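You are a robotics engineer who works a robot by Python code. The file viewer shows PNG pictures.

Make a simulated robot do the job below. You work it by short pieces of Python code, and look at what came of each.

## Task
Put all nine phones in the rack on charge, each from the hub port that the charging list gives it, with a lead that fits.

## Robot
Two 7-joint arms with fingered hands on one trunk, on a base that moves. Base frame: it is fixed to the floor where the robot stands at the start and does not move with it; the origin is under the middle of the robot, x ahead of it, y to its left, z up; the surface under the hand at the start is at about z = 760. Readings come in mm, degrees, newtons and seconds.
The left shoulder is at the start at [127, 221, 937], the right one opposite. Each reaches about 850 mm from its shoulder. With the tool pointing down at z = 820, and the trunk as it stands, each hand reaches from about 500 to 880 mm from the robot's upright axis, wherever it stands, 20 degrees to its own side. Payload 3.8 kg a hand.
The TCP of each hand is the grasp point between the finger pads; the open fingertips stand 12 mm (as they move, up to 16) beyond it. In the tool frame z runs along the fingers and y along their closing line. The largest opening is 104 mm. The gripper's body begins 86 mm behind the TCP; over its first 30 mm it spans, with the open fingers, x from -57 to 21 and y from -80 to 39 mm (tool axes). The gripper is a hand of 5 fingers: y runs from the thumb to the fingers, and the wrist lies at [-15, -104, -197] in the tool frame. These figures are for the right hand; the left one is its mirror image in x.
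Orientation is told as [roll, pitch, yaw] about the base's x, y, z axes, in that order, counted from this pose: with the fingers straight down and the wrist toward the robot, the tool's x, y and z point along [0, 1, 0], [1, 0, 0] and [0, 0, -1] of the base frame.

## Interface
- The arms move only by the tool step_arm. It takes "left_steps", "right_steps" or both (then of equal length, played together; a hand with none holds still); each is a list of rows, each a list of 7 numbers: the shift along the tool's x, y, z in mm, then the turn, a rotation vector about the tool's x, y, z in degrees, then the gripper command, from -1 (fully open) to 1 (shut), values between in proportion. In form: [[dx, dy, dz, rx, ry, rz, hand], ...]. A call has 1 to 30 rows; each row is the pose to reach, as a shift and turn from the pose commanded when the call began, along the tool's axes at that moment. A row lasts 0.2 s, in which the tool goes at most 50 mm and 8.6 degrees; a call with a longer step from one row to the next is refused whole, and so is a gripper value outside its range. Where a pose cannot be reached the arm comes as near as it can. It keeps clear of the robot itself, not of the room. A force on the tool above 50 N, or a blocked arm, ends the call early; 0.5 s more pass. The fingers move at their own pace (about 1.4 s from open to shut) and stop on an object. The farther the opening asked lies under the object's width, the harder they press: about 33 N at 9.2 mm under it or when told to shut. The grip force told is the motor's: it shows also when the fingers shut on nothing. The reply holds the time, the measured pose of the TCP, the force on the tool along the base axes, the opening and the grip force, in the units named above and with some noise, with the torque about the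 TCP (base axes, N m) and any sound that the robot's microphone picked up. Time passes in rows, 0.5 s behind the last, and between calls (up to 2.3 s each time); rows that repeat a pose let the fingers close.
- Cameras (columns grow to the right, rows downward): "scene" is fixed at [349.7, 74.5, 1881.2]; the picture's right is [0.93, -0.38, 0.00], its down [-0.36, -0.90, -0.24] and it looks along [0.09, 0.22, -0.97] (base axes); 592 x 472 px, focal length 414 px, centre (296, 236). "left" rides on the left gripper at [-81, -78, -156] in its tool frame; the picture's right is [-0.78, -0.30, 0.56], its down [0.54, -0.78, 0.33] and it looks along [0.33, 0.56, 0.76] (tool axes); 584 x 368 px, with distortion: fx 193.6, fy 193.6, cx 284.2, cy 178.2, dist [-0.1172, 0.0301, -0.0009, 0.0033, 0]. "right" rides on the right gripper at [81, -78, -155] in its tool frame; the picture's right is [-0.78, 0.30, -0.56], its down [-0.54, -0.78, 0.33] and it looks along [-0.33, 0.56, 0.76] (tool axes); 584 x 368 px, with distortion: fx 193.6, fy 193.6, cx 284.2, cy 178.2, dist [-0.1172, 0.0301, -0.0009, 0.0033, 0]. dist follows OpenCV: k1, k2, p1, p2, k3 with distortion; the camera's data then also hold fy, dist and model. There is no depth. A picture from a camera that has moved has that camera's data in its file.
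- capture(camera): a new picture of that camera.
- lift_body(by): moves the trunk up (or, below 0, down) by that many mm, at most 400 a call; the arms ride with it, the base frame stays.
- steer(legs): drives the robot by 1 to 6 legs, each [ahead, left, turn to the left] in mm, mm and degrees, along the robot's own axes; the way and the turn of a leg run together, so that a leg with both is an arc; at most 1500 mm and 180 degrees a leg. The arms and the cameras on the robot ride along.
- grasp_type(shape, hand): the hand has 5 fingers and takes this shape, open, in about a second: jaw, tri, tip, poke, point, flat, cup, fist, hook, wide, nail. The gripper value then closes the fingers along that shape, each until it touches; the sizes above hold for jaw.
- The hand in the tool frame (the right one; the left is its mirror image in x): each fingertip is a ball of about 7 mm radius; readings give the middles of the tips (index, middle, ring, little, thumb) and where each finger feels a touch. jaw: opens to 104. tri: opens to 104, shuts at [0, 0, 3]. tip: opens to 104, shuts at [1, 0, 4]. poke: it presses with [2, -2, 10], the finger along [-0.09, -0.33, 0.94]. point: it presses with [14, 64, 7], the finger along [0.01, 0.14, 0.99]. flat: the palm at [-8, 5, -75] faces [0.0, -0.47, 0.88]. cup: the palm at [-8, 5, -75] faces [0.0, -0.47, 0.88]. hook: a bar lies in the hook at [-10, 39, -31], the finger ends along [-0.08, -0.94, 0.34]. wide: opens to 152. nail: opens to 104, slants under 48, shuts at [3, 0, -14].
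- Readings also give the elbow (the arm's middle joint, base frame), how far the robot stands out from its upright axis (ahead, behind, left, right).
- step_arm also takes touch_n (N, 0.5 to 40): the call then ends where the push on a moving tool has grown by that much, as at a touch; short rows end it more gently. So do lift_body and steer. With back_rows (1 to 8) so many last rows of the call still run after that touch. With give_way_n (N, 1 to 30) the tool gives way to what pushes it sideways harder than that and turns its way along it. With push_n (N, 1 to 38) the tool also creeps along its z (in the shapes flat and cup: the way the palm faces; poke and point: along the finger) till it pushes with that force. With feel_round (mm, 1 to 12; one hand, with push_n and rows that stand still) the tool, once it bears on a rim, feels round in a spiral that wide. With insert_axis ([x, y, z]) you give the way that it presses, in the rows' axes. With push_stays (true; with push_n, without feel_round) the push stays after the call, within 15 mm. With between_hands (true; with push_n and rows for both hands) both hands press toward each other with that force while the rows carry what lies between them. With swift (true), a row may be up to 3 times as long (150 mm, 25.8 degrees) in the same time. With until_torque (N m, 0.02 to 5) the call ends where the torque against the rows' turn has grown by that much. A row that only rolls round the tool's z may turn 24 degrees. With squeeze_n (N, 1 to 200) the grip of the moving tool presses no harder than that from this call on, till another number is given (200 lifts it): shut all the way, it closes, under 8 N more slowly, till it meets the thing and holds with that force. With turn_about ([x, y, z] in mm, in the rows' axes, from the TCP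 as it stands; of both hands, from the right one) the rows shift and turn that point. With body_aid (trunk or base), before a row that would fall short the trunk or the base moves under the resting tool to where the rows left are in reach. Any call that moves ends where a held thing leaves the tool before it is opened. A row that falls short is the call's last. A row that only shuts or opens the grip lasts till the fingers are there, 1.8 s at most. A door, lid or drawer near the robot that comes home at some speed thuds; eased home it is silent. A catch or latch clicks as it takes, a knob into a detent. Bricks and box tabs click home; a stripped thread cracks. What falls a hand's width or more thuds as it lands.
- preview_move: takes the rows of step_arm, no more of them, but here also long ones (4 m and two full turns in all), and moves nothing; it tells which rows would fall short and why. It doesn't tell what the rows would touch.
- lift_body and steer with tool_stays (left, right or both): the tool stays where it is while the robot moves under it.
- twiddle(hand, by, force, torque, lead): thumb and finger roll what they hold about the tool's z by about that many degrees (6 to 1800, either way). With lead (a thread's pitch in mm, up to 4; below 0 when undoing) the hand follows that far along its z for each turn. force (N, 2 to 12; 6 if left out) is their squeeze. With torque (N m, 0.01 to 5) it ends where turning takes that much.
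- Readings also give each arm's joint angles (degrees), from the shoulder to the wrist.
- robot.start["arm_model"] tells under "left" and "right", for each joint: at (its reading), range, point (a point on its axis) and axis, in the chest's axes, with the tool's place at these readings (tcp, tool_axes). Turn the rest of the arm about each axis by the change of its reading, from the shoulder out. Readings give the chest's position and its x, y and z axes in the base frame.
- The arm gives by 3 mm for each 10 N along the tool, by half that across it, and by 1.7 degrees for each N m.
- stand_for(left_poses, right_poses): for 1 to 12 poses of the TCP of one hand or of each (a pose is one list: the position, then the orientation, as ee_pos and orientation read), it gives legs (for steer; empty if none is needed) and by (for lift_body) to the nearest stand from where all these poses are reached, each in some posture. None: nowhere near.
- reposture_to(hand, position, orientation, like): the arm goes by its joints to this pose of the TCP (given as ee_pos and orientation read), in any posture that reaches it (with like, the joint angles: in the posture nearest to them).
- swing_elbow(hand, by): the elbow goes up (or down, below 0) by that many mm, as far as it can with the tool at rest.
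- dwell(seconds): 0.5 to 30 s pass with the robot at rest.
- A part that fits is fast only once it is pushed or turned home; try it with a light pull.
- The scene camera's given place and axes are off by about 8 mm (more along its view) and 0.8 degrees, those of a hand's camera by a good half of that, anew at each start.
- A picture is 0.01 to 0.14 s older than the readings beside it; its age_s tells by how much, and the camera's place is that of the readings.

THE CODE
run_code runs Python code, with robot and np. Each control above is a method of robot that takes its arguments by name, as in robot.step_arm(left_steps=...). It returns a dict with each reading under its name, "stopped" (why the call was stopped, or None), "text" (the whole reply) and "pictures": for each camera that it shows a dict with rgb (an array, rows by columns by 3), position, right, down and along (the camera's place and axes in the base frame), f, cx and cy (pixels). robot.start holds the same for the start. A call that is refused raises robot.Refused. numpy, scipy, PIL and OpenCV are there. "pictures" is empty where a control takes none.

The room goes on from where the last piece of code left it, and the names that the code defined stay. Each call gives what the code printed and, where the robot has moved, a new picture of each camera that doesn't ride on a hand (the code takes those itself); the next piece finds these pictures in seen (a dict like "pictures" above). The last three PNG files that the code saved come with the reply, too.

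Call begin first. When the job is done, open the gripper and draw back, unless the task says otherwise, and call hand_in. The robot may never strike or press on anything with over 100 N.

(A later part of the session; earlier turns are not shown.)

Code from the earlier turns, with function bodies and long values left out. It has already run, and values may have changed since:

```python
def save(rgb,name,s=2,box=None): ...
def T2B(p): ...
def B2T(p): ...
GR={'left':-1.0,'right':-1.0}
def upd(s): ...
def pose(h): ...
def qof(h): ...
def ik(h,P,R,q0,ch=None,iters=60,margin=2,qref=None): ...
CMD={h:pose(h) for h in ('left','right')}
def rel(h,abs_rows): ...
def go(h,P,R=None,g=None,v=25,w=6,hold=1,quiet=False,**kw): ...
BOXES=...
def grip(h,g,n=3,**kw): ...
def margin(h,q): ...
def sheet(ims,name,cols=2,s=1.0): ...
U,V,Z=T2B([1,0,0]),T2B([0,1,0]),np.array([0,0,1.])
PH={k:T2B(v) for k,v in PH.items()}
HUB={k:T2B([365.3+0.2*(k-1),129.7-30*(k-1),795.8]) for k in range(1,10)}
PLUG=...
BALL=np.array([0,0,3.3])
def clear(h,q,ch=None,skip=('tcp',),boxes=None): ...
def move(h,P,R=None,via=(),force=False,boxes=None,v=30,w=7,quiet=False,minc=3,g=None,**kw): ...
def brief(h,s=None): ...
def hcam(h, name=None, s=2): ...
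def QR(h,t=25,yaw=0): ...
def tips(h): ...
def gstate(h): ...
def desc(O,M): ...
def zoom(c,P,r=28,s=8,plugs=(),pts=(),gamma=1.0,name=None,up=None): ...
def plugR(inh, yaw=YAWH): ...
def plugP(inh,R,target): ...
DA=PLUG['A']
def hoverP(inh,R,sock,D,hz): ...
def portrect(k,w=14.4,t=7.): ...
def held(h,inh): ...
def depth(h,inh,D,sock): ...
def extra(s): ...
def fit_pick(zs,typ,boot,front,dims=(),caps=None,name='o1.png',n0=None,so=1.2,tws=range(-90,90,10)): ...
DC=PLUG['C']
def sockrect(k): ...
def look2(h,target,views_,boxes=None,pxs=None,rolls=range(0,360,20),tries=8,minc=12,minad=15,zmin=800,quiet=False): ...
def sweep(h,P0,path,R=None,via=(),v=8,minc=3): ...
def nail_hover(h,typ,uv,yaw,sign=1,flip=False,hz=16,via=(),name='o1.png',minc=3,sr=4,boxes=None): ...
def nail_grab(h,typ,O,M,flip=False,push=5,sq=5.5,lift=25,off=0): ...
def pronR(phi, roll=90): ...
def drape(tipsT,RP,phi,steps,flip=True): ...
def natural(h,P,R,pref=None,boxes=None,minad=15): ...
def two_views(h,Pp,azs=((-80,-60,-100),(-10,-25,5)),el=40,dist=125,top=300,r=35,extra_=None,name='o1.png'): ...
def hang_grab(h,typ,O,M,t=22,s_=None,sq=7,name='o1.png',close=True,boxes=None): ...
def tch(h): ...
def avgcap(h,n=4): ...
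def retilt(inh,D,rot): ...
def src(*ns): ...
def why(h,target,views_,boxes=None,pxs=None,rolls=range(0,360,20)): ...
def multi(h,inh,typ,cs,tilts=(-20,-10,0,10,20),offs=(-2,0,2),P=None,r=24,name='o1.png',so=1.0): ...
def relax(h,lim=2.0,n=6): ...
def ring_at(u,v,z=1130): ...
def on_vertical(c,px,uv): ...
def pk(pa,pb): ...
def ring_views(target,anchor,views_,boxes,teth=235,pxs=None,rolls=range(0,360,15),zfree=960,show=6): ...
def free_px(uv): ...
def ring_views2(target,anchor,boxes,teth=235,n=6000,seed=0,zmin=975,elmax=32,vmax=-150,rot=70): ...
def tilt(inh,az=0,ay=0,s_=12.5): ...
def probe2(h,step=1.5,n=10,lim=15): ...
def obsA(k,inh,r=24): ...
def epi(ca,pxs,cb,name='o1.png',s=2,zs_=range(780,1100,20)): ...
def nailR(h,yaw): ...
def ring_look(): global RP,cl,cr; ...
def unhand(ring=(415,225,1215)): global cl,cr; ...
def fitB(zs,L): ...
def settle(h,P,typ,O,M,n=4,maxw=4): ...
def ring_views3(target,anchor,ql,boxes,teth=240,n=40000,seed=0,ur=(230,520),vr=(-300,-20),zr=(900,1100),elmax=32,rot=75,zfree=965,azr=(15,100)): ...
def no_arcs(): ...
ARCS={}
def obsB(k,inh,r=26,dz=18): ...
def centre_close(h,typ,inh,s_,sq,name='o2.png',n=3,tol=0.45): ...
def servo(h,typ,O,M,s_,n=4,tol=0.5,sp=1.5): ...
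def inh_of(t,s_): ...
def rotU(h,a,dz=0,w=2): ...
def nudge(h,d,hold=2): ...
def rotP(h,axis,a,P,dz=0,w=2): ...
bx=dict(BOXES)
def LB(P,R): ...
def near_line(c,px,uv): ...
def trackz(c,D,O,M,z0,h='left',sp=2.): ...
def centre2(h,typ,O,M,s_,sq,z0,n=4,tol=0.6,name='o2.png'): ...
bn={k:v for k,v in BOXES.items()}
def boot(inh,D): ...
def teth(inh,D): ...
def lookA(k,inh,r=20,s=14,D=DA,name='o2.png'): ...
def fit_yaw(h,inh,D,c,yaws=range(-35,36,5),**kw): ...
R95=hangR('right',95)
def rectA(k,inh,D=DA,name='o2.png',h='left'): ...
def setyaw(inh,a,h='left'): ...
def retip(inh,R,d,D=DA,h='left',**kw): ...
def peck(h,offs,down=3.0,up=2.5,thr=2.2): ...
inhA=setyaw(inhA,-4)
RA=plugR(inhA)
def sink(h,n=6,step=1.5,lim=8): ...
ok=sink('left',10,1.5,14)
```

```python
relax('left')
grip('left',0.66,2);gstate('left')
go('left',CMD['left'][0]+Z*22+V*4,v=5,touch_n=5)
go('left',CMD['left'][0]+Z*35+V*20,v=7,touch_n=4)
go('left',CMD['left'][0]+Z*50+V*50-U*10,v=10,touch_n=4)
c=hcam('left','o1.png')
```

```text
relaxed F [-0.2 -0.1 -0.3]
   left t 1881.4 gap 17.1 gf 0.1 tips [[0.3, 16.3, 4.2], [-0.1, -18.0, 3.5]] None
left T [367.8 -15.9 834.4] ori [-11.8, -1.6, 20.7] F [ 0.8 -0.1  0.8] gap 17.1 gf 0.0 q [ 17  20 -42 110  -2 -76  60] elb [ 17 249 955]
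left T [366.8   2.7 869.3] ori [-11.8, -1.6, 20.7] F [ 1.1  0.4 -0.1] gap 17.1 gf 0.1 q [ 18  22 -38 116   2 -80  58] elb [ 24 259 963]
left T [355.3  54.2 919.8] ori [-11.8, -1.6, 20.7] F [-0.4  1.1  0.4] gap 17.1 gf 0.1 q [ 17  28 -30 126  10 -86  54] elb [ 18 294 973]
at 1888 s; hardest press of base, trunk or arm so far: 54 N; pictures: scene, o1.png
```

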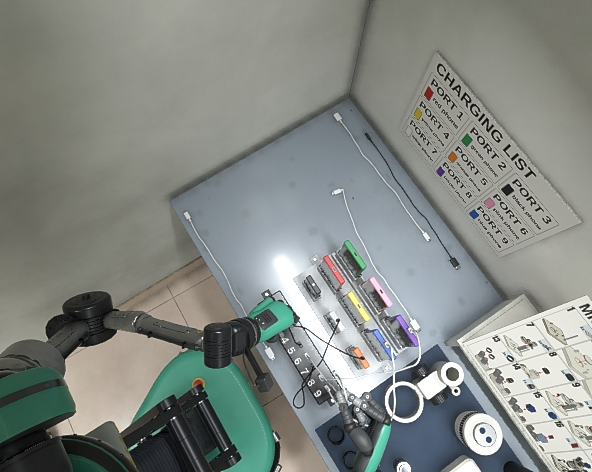

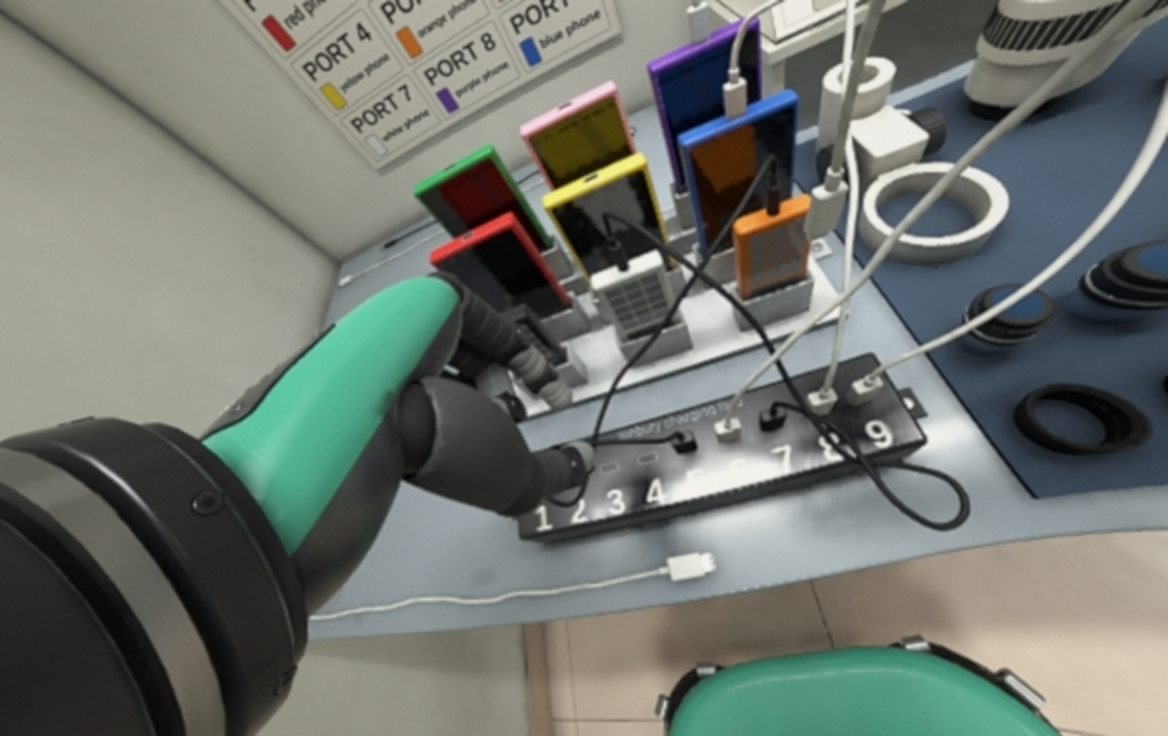

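```python
move('left',T2B([350,190,975]),QR('left',25,-10),via=[(CMD['left'][0]+Z*25+V*40,CMD['left'][1])]);grip('left',0.45,1)
move('right',T2B([358,30,1082]),R95,via=[(T2B([372,-50,1084]),R95)],v=8)
upd(robot.dwell(seconds=4));cl=hcam('left','o1.png')
```

```text
left T [350.  190.2 973.4] ori [-24.9, -0.1, 0.2] F [ 0.1 -0.2  0.5] gap 17.1 gf 0.1 q [  5  46   5 119  67 -73  18] elb [ -32  380 1028]
right T [ 360.3   29.4 1081.9] ori [89.7, -0.2, 15.2] F [0.4 0.1 0.4] gap 0.1 gf 2.9 q [ 41  42 -60 114  30  -7 112] elb [  88 -448 1049]
at 1899 s; hardest press of base, trunk or arm so far: 54 N; pictures: scene, o1.png
```

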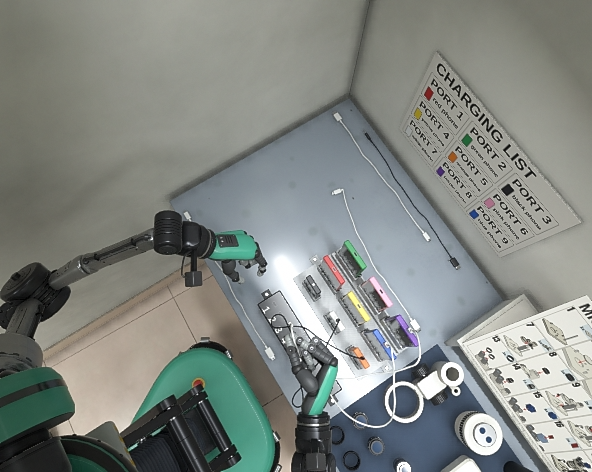

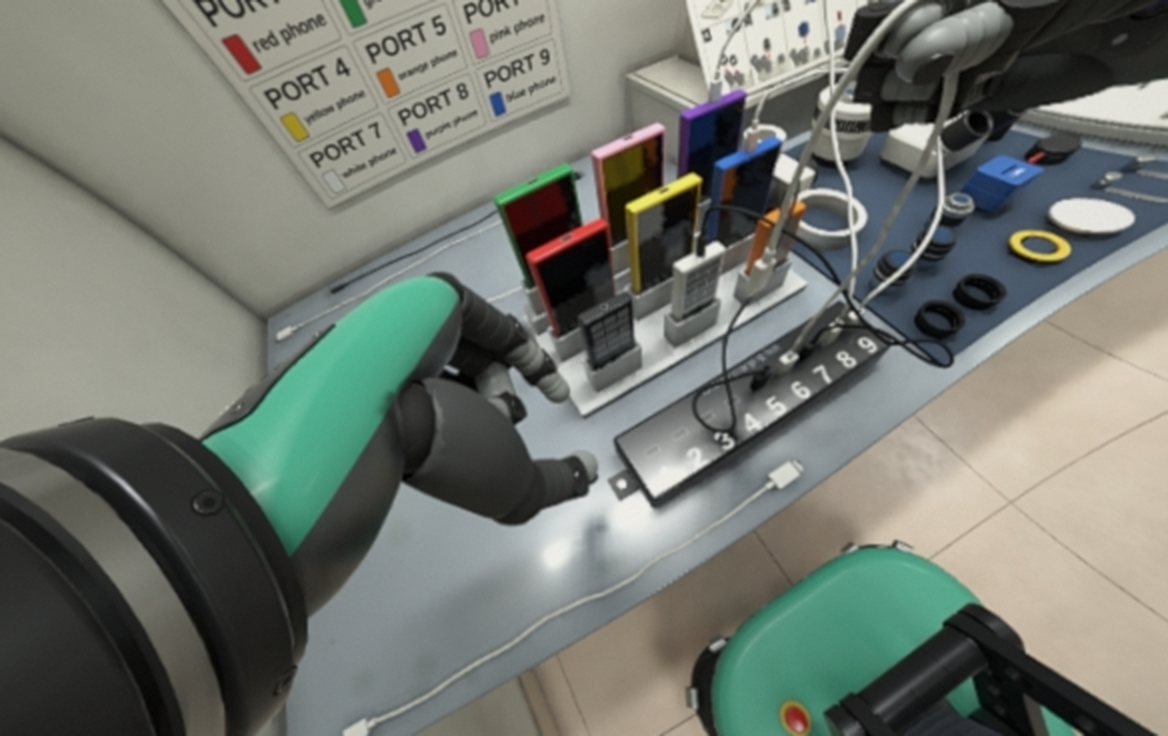

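```python
Pp=near_line(cl,(761,278),(360,65));print(B2T(Pp))
zs=two_views('left',Pp,azs=((-70,-60,-80),(-10,-25,5)),el=35,top=130,r=32,extra_={k:ARCS[k] for k in('loop5',)})
```

```text
[359.87905684  64.91668538 984.16398607]
   view (-70, 35, 125, (480, 120))
   view (-10, 35, 125, (390, 160))
at 1903 s; hardest press of base, trunk or arm so far: 54 N; pictures: scene, o1.png
```

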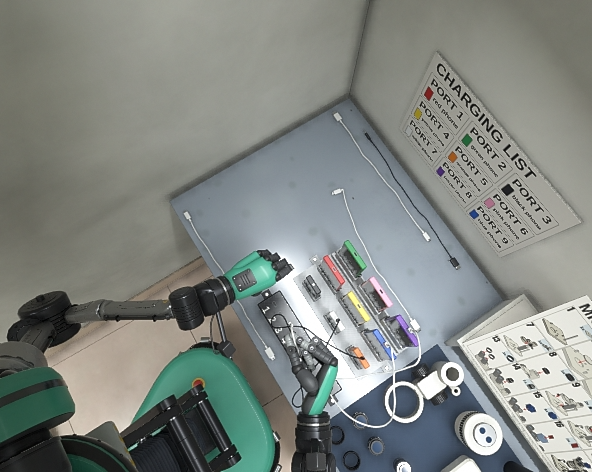

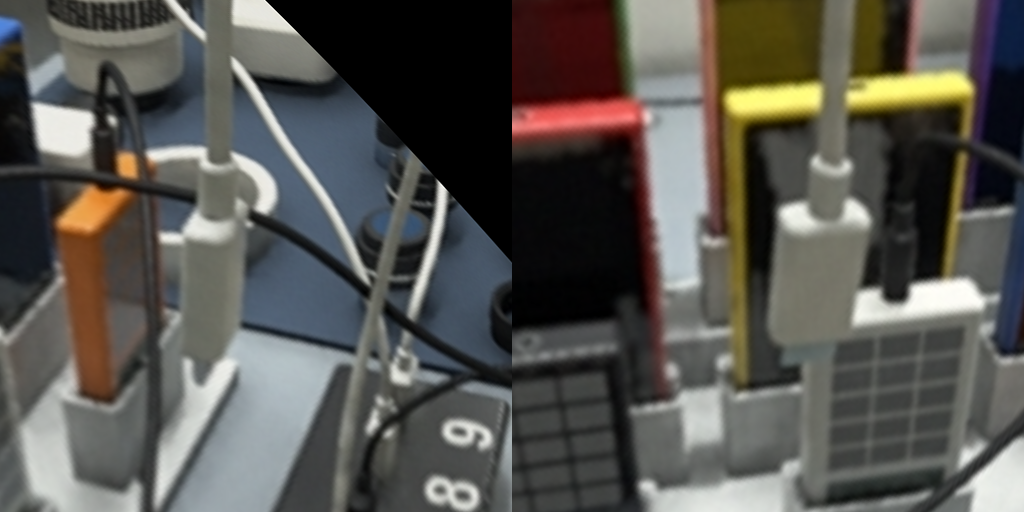

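```python
O,M=fit_pick(zs,'C',[(218,164),(319,164)],[(209,338),(299,330)])
for t in (15,25,35):
    i_=inh_of(t,12);R_=plugR(i_);P_=hoverP(i_,R_,PH['pink'],DC,-6);q,e=ik('left',P_,R_,qof('left'),iters=100);print(t,q.round(),round(e,1),round(margin('left',q)),clear('left',q,boxes=bx),clear('left',q,boxes=bn))
print(B2T(PH['pink']),DC['L'],DC['W'],DC['T'],DC['sl'])
```

```text
length 29.0 model 28.5
  q [5.5, 5.49, 5.48, 5.08]
  track inl 0.61 offs [1.  0.6] moved 0.1 [-0.2 -0.  -0.1] {}
  plug O [369.   57.8 963.7] axis [ 0.046  0.062 -0.997] normal yaw 7.2
15 [ 54.   6. -25.  66.  22. -71.  27.] 0.0 29 (34, 'h2-row3') (34, 'h2-row3')
25 [ 52.   8. -22.  67.  31. -67.  27.] 0.0 31 (26, 'h2-row3') (26, 'h2-row3')
35 [ 49.  10. -20.  67.  41. -62.  25.] 0.0 33 (17, 'h2-row3') (17, 'h2-row3')
[577.3  10.7 951.5] 20.5 11.2 7.0 6.3
at 1903 s; hardest press of base, trunk or arm so far: 54 N; pictures: o1.png
```

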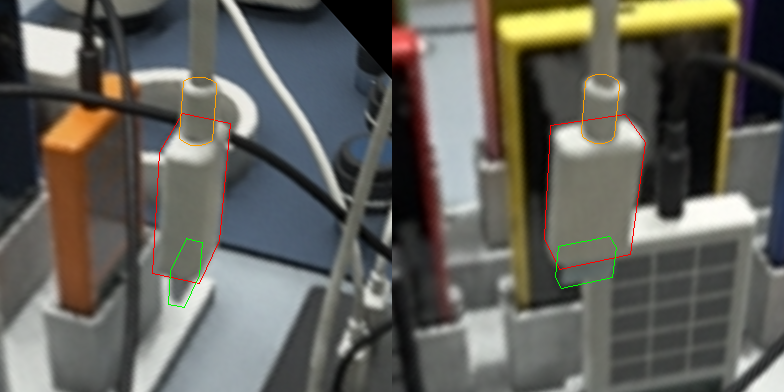

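```python
z0=O[2];inhC=hang_grab('left','C',O,M,t=22,s_=12.5,close=False)
if inhC is not None:
    brief('left');upd(robot.dwell(seconds=2));O,M=held('left',inhC);c=hcam('left','o3.png')
    O2,M2=trackz(c,DC,O,M,z0);desc(O2,M2);p,R=pose('left');zoom(c,O2-M2[:,0]*12,24,12,[(DC,O2,M2)],up=R[:,1],name='o2.png')
```

```text
track inl 0.55 offs [0.] moved 1.4 [ 0.  -0.  -3.8] {}
  inh [ 5.   0.2 15.5] ball along axis 13.1 across 0.9
left T [368.1  56.8 979.4] ori [-18.9, -3.1, 17.9] F [-0.4 -0.4 -0.4] gap 26.3 gf 0.1 q [ 17  23 -19 129  18 -88  46] elb [ 21 270 970]
  plug O [369.9  56.4 963.7] axis [ 0.042  0.024 -0.999] normal yaw 7.0
at 1909 s; hardest press of base, trunk or arm so far: 54 N; pictures: scene, o1.png, o3.png, o2.png
```

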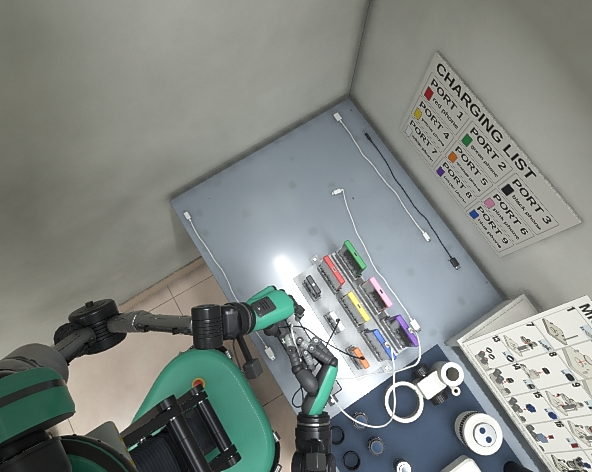

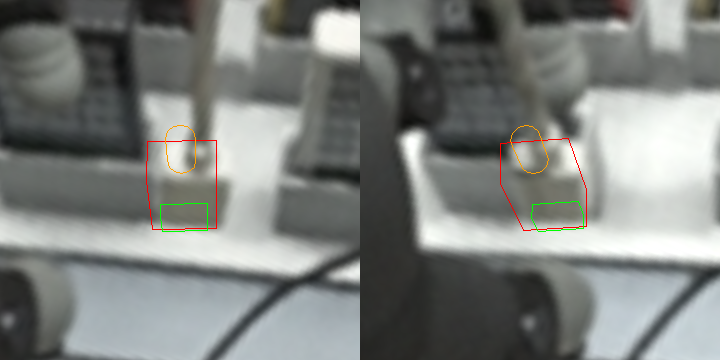

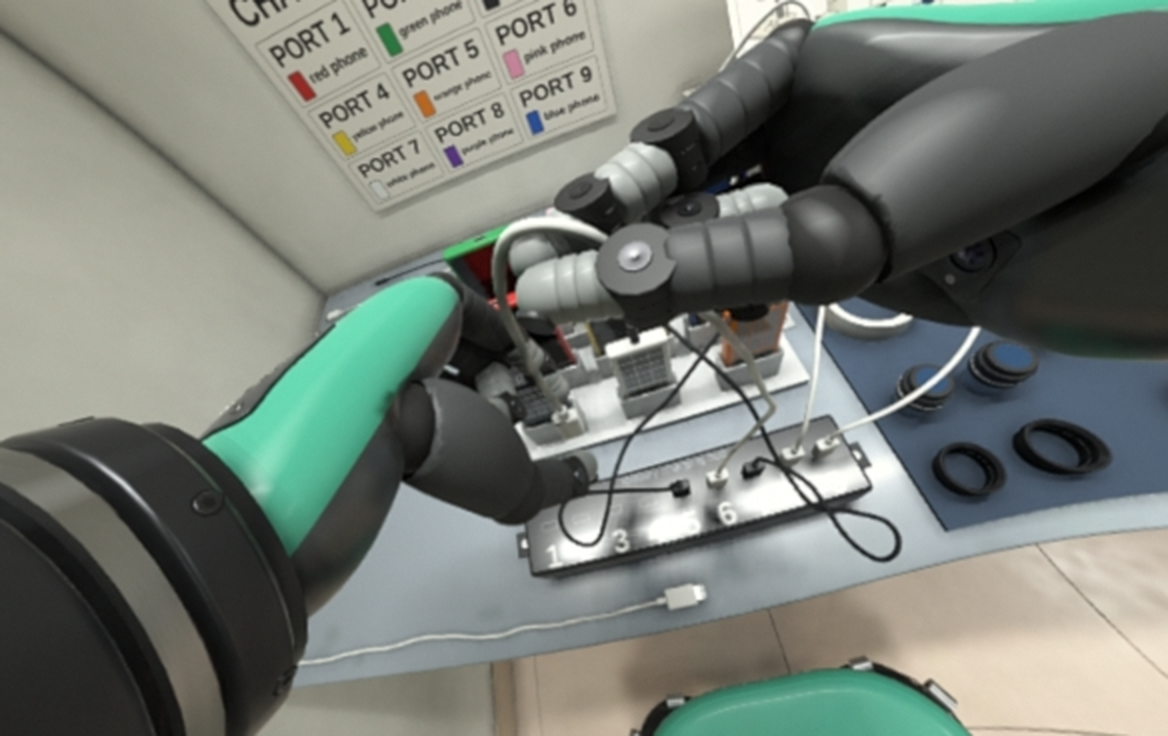

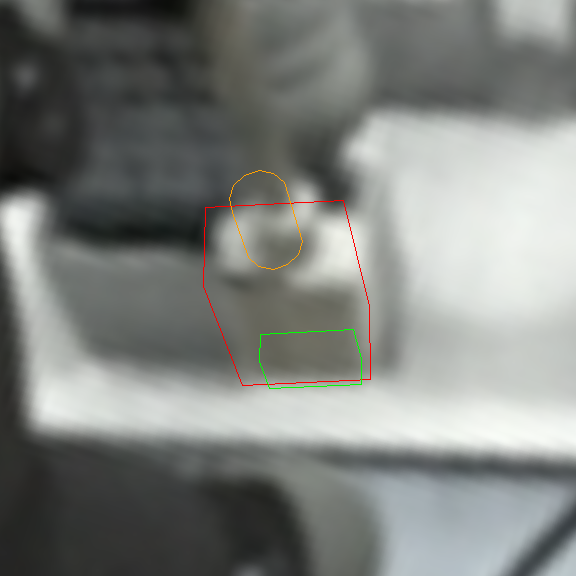

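```python
def centre_at(h,typ,O,M,s_,sq,name='o2.png'):
    D=PLUG[typ];B=np.array([-0.7,-0.3,3.2]);p,R=pose(h);e=O-M[:,0]*s_-(p+R@B);print('  off',(M.T@e).round(1))
    if np.linalg.norm(e)>0.7: go(h,CMD[h][0]+e,quiet=True,v=2)
    c=avgcap(h,2);p,R=pose(h);ims=[zoom(c,O-M[:,0]*s_,20,12,[(D,O,M)],up=R[:,1],gamma=.8)];inh=(R.T@(O-p),R.T@M)
    grip(h,0.72,1);grip(h,1.0,4,squeeze_n=sq);ys=[]
    for k in range(3):
        upd(robot.dwell(seconds=0.5));t_=tch(h)
        if t_ is not None: ys.append(t_[:,1].mean())
    if ys: inh=(inh[0]+[0,np.mean(ys)-(inh[0]-inh[1][:,0]*s_)[1],0],inh[1])
    gstate(h);c=avgcap(h,2);O,M=held(h,inh);ims.append(zoom(c,O-M[:,0]*s_,20,12,[(D,O,M)],up=pose(h)[1][:,1],gamma=.8));sheet(ims,name)
    print('  along',round(float((inh[0]-B)@inh[1][:,0]),1),'across',round(float((inh[0]-B)@inh[1][:,1]),1));return inh
inhC=centre_at('left','C',O2-V*1.0,M2,12.5,12)
```

```text
off [ 0.2 -0.2  1.1]
   left t 1913.4 gap 0.0 gf 11.6 tips [[-1.7, 7.1, 2.8], [-2.1, -8.9, 3.1]] left_touch: [[-2.3, 3.1, 4.9], -, -, -, [-2.7, -3.5, 4.7]]
  along 12.2 across 0.4
at 1913 s; hardest press of base, trunk or arm so far: 54 N; pictures: scene, o2.png
```

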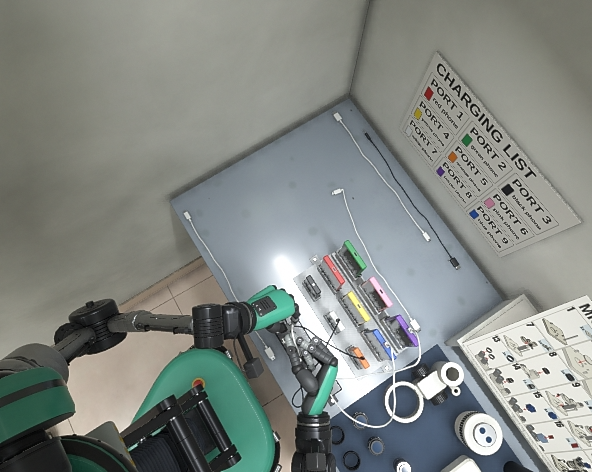

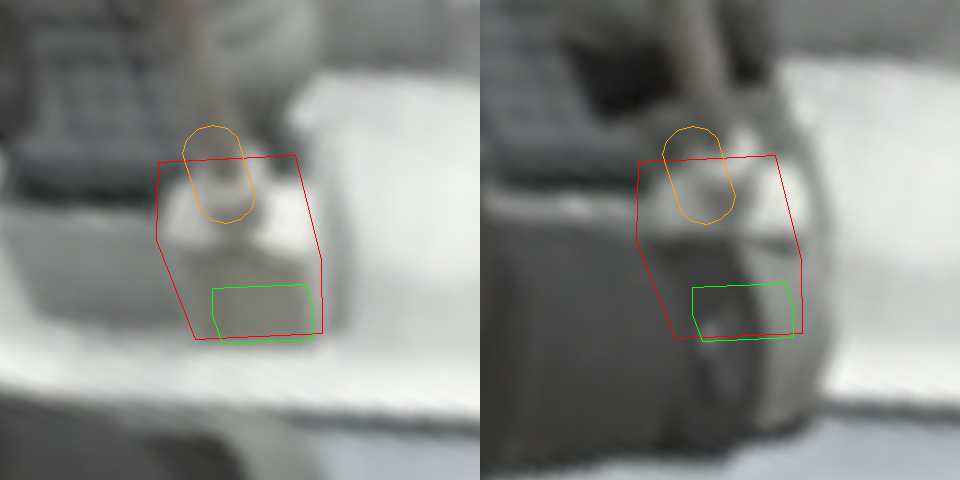

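```python
inhC=(inhC[0]+np.array([-1.6,0,0.5]),inhC[1])
grip('left',1.0,2,squeeze_n=17);gstate('left')
go('right',CMD['right'][0]-Z*22,v=6,quiet=True)
grip('right',0.0,3)
p,R=CMD['right'];go('right',p-R[:,2]*45,v=8,touch_n=4);c=hcam('left','o1.png');gstate('left')
```

```text
left t 1914.0 gap 0.0 gf 17.4 tips [[-2.6, 7.7, 4.0], [-2.1, -8.9, 3.1]] left_touch: [[-2.2, 3.1, 3.6], -, -, -, [-1.1, -4.0, 3.6]]
right T [ 363.8  -16.5 1059.3] ori [89.7, -0.1, 15.2] F [-0.1 -0.1 -1.1] gap 51.1 gf 0.1 q [ 43  50 -64 114  33   2 113] elb [  76 -484 1074]
   left t 1918.9 gap 0.0 gf 16.9 tips [[-2.6, 7.7, 4.0], [-2.1, -8.9, 3.1]] left_touch: [[-1.5, 3.6, 3.4], -, -, -, [-1.6, -3.9, 2.8]]
at 1919 s; hardest press of base, trunk or arm so far: 54 N; pictures: scene, o1.png
```

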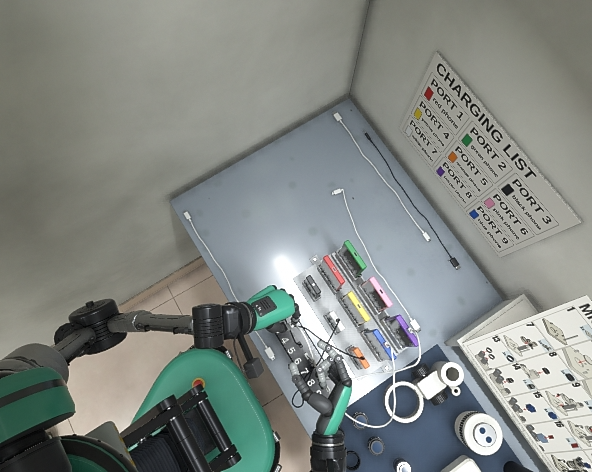

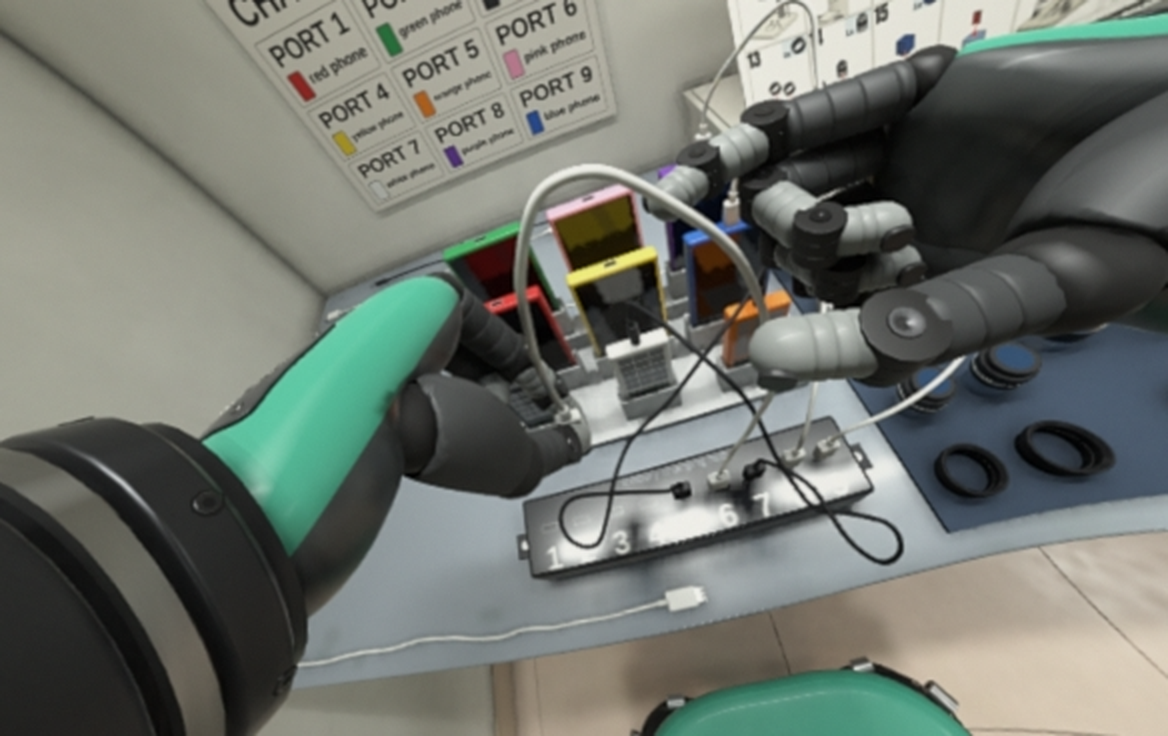

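```python
p,R=CMD['right'];go('right',p-R[:,2]*70+Z*25-U*20,v=10,touch_n=4)
go('right',CMD['right'][0]+Z*60-V*50,v=15,quiet=True)
RC=plugR(inhC);print(B2T(RC[:,2]).round(2))
move('left',hoverP(inhC,RC,PH['pink'],DC,30),RC,via=[(plugP(inhC,RC,T2B([420,45,1000])),RC),(plugP(inhC,RC,T2B([540,20,1005])),RC)],v=12,boxes=bn);gstate('left')
c=hcam('left','o1.png');cr=hcam('right','o2.png')
```

```text
right T [ 349.4  -84.9 1082.8] ori [89.7, 0.0, 15.2] F [-0.4  0.6  1.5] gap 51.1 gf 0.0 q [ 50  66 -69 120  35  10 119] elb [  44 -528 1135]
[ 0.01 -0.34 -0.94]
left T [ 577.4   13.6 1004.5] ori [-20.1, -0.6, 11.2] F [-0.1 -0.6  0.4] gap 0.0 gf 16.6 q [ 58  12 -31  70  33 -71  33] elb [ 183  212 1078]
   left t 1928.9 gap 0.0 gf 16.6 tips [[-1.4, 5.7, 4.8], [-2.1, -9.3, 2.8]] left_touch: [[-2.1, 2.8, 4.5], -, -, -, [-1.8, -4.4, 4.2]]
at 1929 s; hardest press of base, trunk or arm so far: 54 N; pictures: scene, o1.png, o2.png
```

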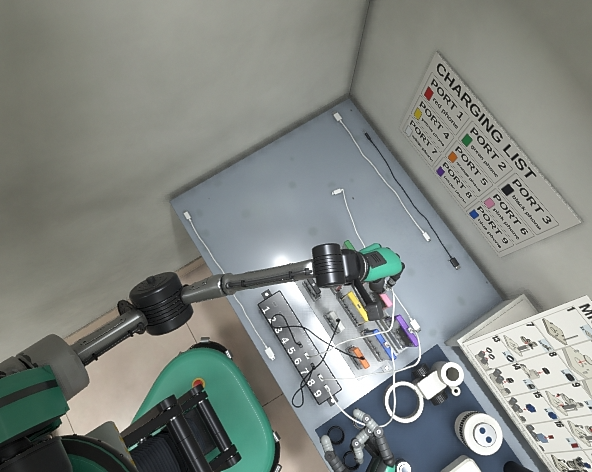

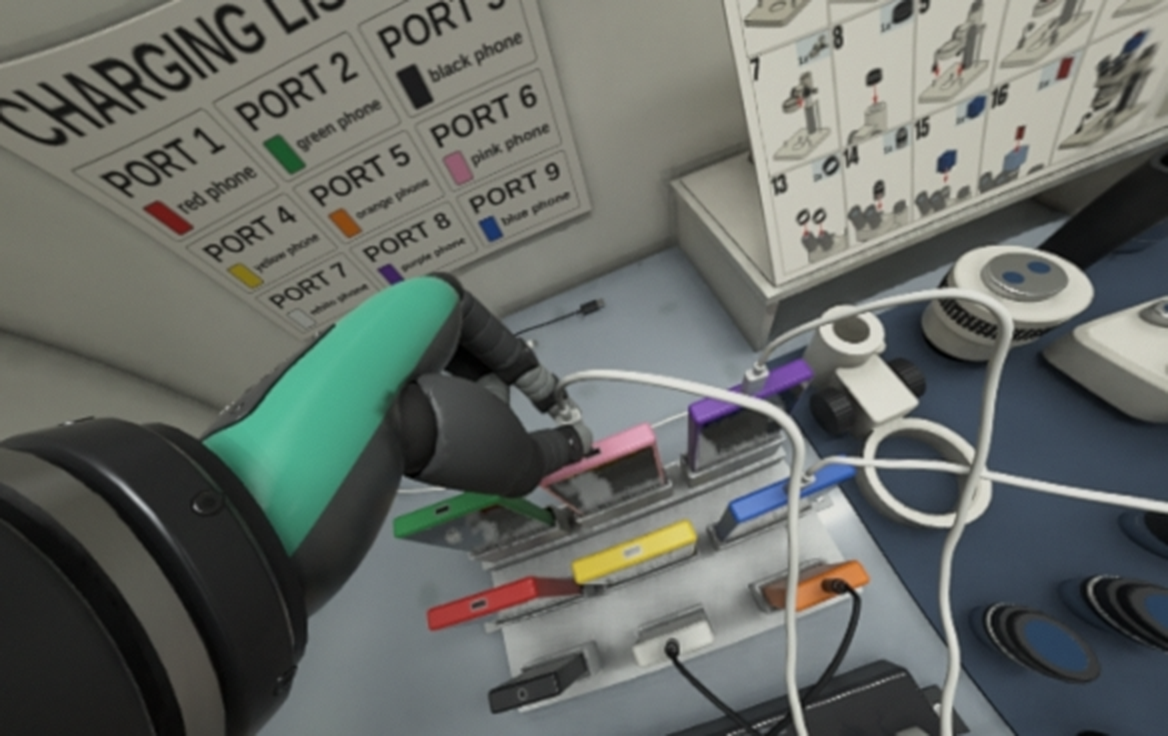

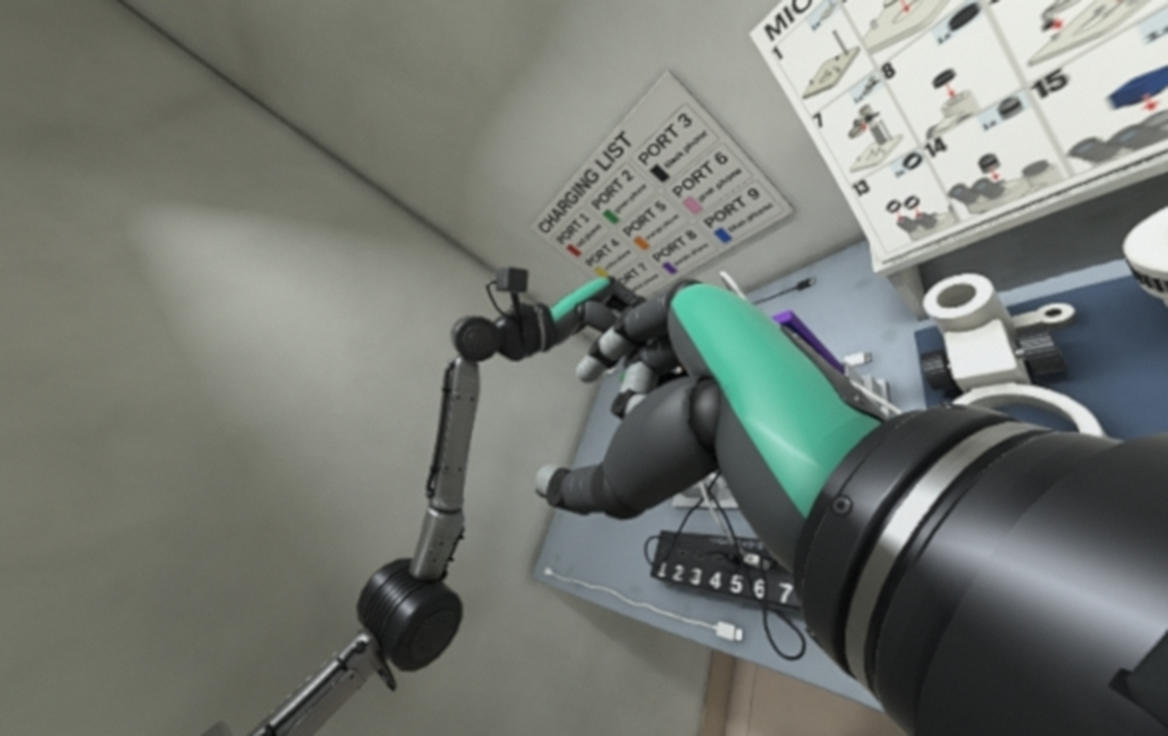

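```python
ARCS['arc6']=([360,-90,830],[570,0,1070]);bx=dict(BOXES);bx.update(ARCS)
go('left',hoverP(inhC,RC,PH['pink'],DC,14),RC,v=6,quiet=True)
c2=look2('right',PH['pink']+Z*18,[(a,e,d) for d in (190,220,250) for e in (30,35,24) for a in (70,80,60,95)],boxes=bx,minc=8)
if c2 is not None:
    c2=avgcap('right',4);c=avgcap('left',3);save(c2['rgb'],'o2.png')
    inhC2=multi('left',inhC,'C',[c2,c],tilts=(-15,-7,0,7,15),offs=(-1.5,0,1.5),P=PH['pink']+Z*20,r=28)
```

```text
right T [ 697.   -82.8 1088.3] ori [-45.4, -35.9, 94.9] F [-0.6 -0.8  0.1] gap 51.1 gf 0.1 q [ 83   6 -70  18 -26  38  55] elb [ 224 -275 1185]
   view (70, 30, 220, (100, 100))
  q 4.34 -15 0 O [575.9   8.4 971.3] axis [-0.115 -0.208 -0.971] nyaw -13.1
  q 4.29 7 0 O [577.   12.5 971.4] axis [-0.024  0.101 -0.995] nyaw -12.8
  q 4.23 0 1.5 O [576.8  12.3 971.7] axis [-0.027  0.095 -0.995] nyaw -10.3
  q 4.22 -7 -1.5 O [576.8  12.2 971.6] axis [-0.03   0.09  -0.995] nyaw -10.7
  q 4.2 7 1.5 O [576.7  12.4 971.6] axis [-0.032  0.099 -0.995] nyaw -10.6
at 1935 s; hardest press of base, trunk or arm so far: 54 N; pictures: scene, o2.png, o1.png
```

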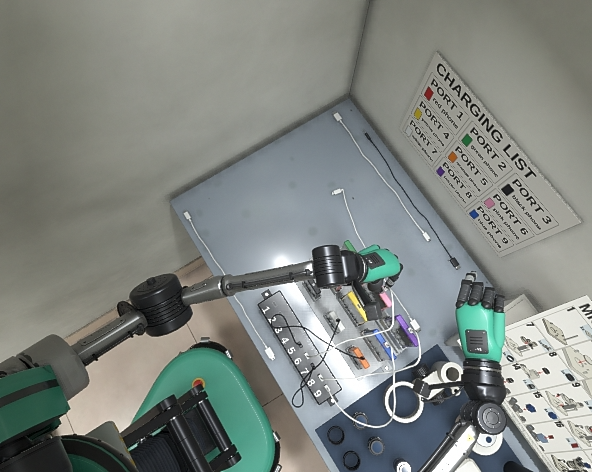

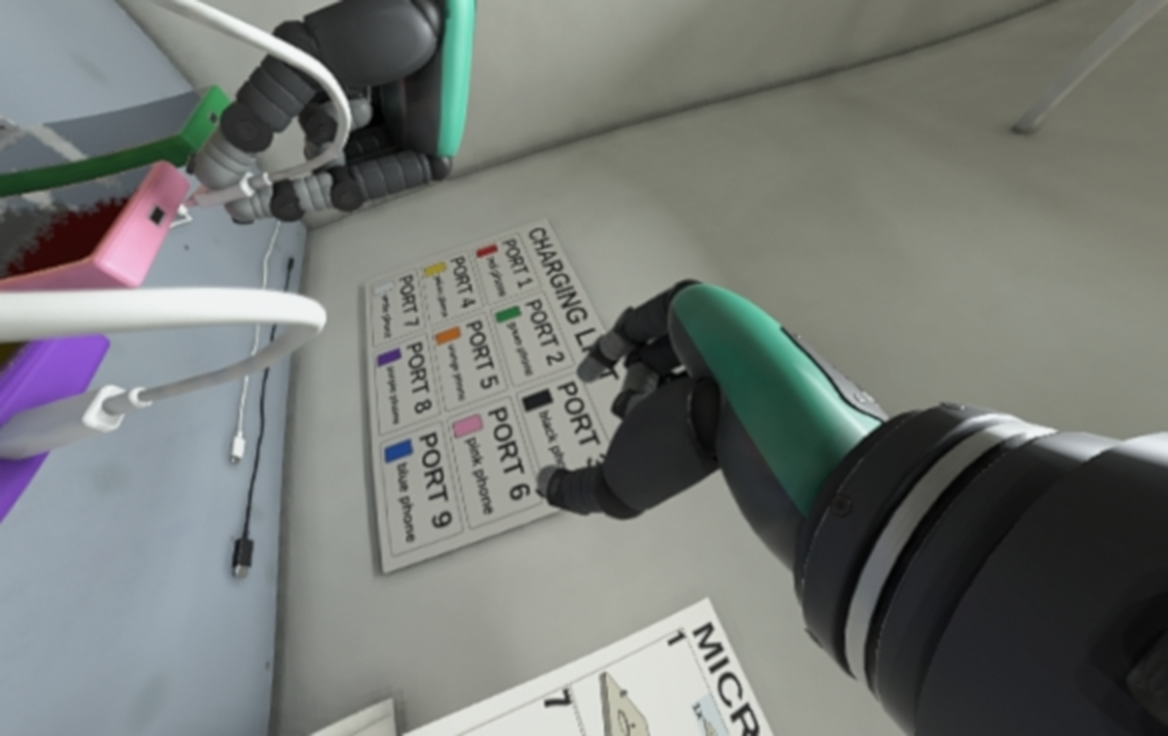

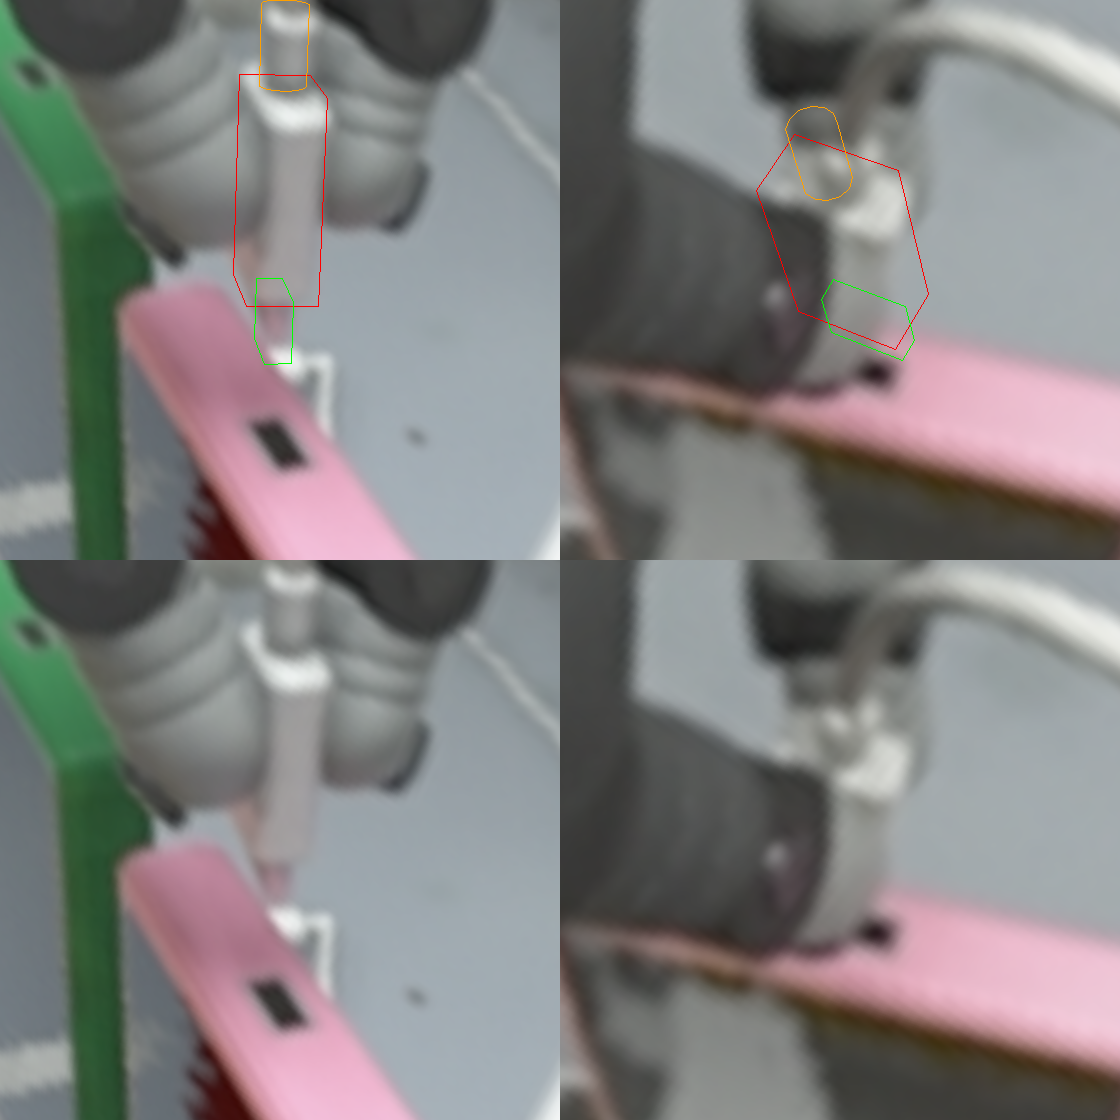

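```python
inhC2=multi('left',inhC,'C',[c2,c],tilts=(0,7),offs=(0,1.5),P=PH['pink']+Z*20,r=24)
c=rectA('pink',inhC2,D=DC)
```

```text
q 4.29 7 0 O [577.   12.5 971.4] axis [-0.024  0.101 -0.995] nyaw -12.8
  q 4.23 0 1.5 O [576.8  12.3 971.7] axis [-0.027  0.095 -0.995] nyaw -10.3
  q 4.2 7 1.5 O [576.7  12.4 971.6] axis [-0.032  0.099 -0.995] nyaw -10.6
  q 4.11 0 0 O [575.9  11.9 971.8] axis [-0.07   0.088 -0.994] nyaw 2.2
at 1935 s; hardest press of base, trunk or arm so far: 54 N; pictures: o1.png, o2.png
```

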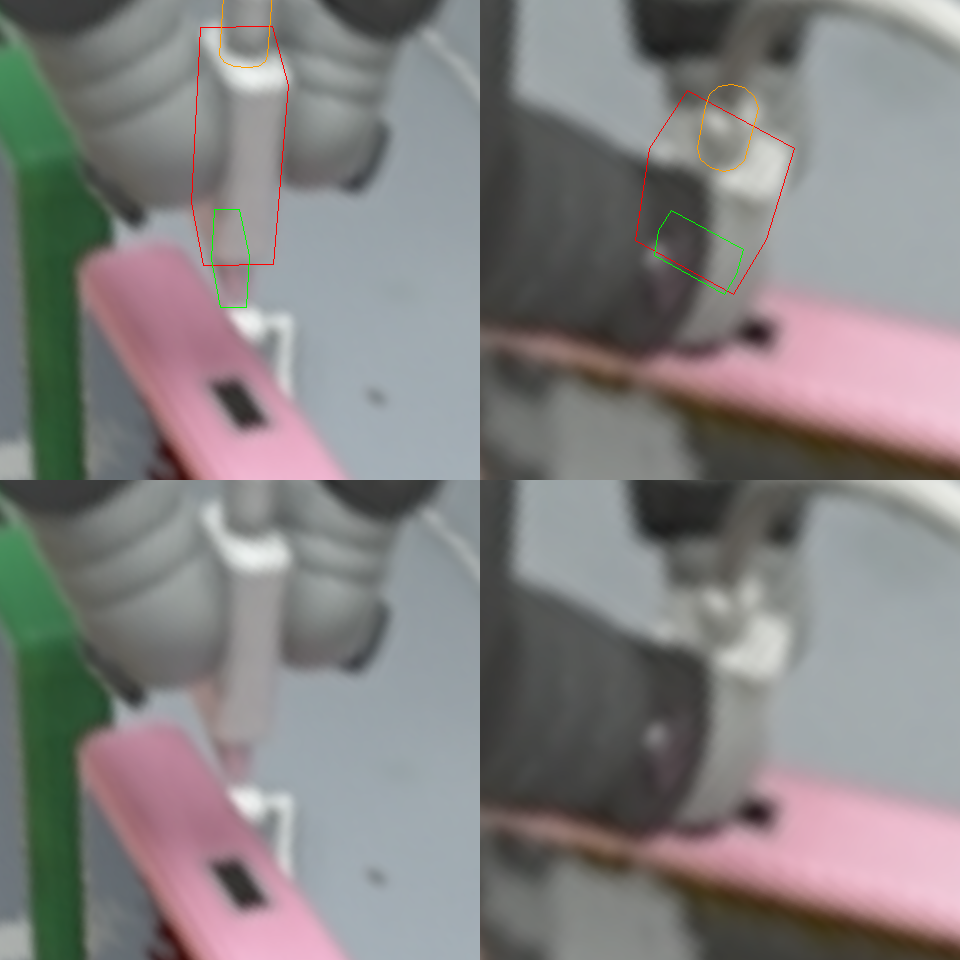

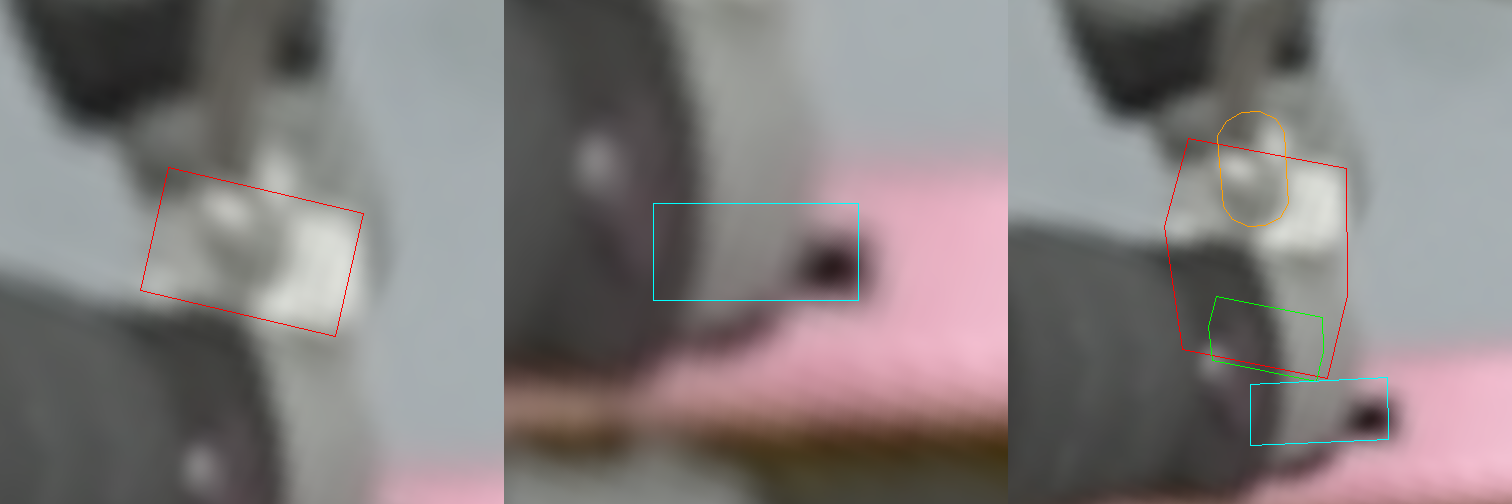

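```python
inhC=setyaw(inhC2,5.5);RC=plugR(inhC)
move('left',hoverP(inhC,RC,PH['pink'],DC,7),RC,w=3,v=3,boxes=bn);upd(robot.dwell(seconds=.5))
def obsC(k,inh,D=DC,r=17,s=15,dz=10):
    c=avgcap('left',4);c2=avgcap('right',4);O,M=held('left',inh);S=PH[k] if isinstance(k,str) else HUB[k];rect=[sockrect(k) if isinstance(k,str) else portrect(k)]
    sheet([zoom(c2,S+Z*dz,r,s,[(D,O,M)],rect,gamma=.9),zoom(c2,S+Z*dz,r,s,gamma=.9),zoom(c,O-M[:,0]*10,r,s,[(D,O,M)],rect,gamma=.8,up=U)],'o1.png',3);print('  tip',depth('left',inh,D,S));return c,c2
c,c2=obsC('pink',inhC,r=20,s=13,dz=14);gstate('left')
```

```text
left T [578.7  12.1 980.2] ori [-25.8, -2.4, 19.3] F [-0.1 -0.6  0. ] gap 0.0 gf 16.9 q [ 51  12 -30  74  27 -66  43] elb [ 163  216 1049]
  tip [ 1.  -0.6  7. ]
   left t 1936.8 gap 0.0 gf 17.3 tips [[-2.1, 6.1, 4.4], [0.0, -9.2, 3.0]] left_touch: [[-1.2, 1.4, 4.3], -, -, -, [-0.9, -3.4, 4.8]]
at 1937 s; hardest press of base, trunk or arm so far: 54 N; pictures: scene, o1.png
```

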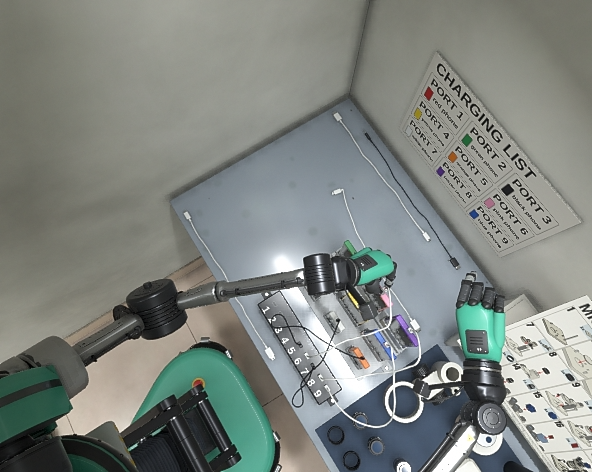

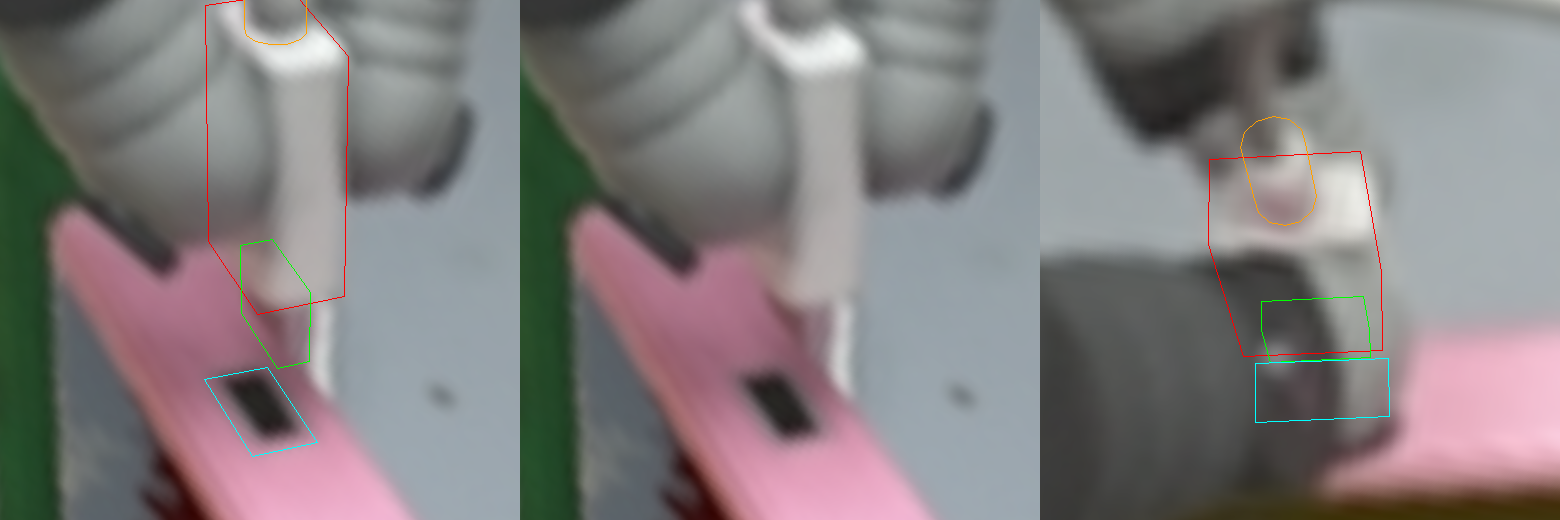

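```python
nudge('left',[-1.2,0.5,-4]);c,c2=obsC('pink',inhC);import shutil;shutil.copy('o1.png','o2.png')
go('left',CMD['left'][0]-Z*9,v=0.8,touch_n=3);c,c2=obsC('pink',inhC)
```

```text
ball [576.2  11.8 973.3] F [-0.1 -0.3 -0.1] gap 0.0 gf 16.7 left_touch: [[-0.5, 1.8, 3.7], -, -, -, [-0.6, -4.8, 3.8]]
  tip [-1.7  0.5  3.1]
  >> stopped in row 8 (left hand): touch
left T [578.5  12.9 972.9] ori [-25.7, -2.5, 19.1] F [-0.8  0.   1.4] gap 0.0 gf 17.4 q [ 51  13 -30  74  27 -65  43] elb [ 160  215 1047]
  tip [ 1.   0.2 -0.3]
at 1940 s; hardest press of base, trunk or arm so far: 54 N; pictures: scene, o2.png, o1.png
```

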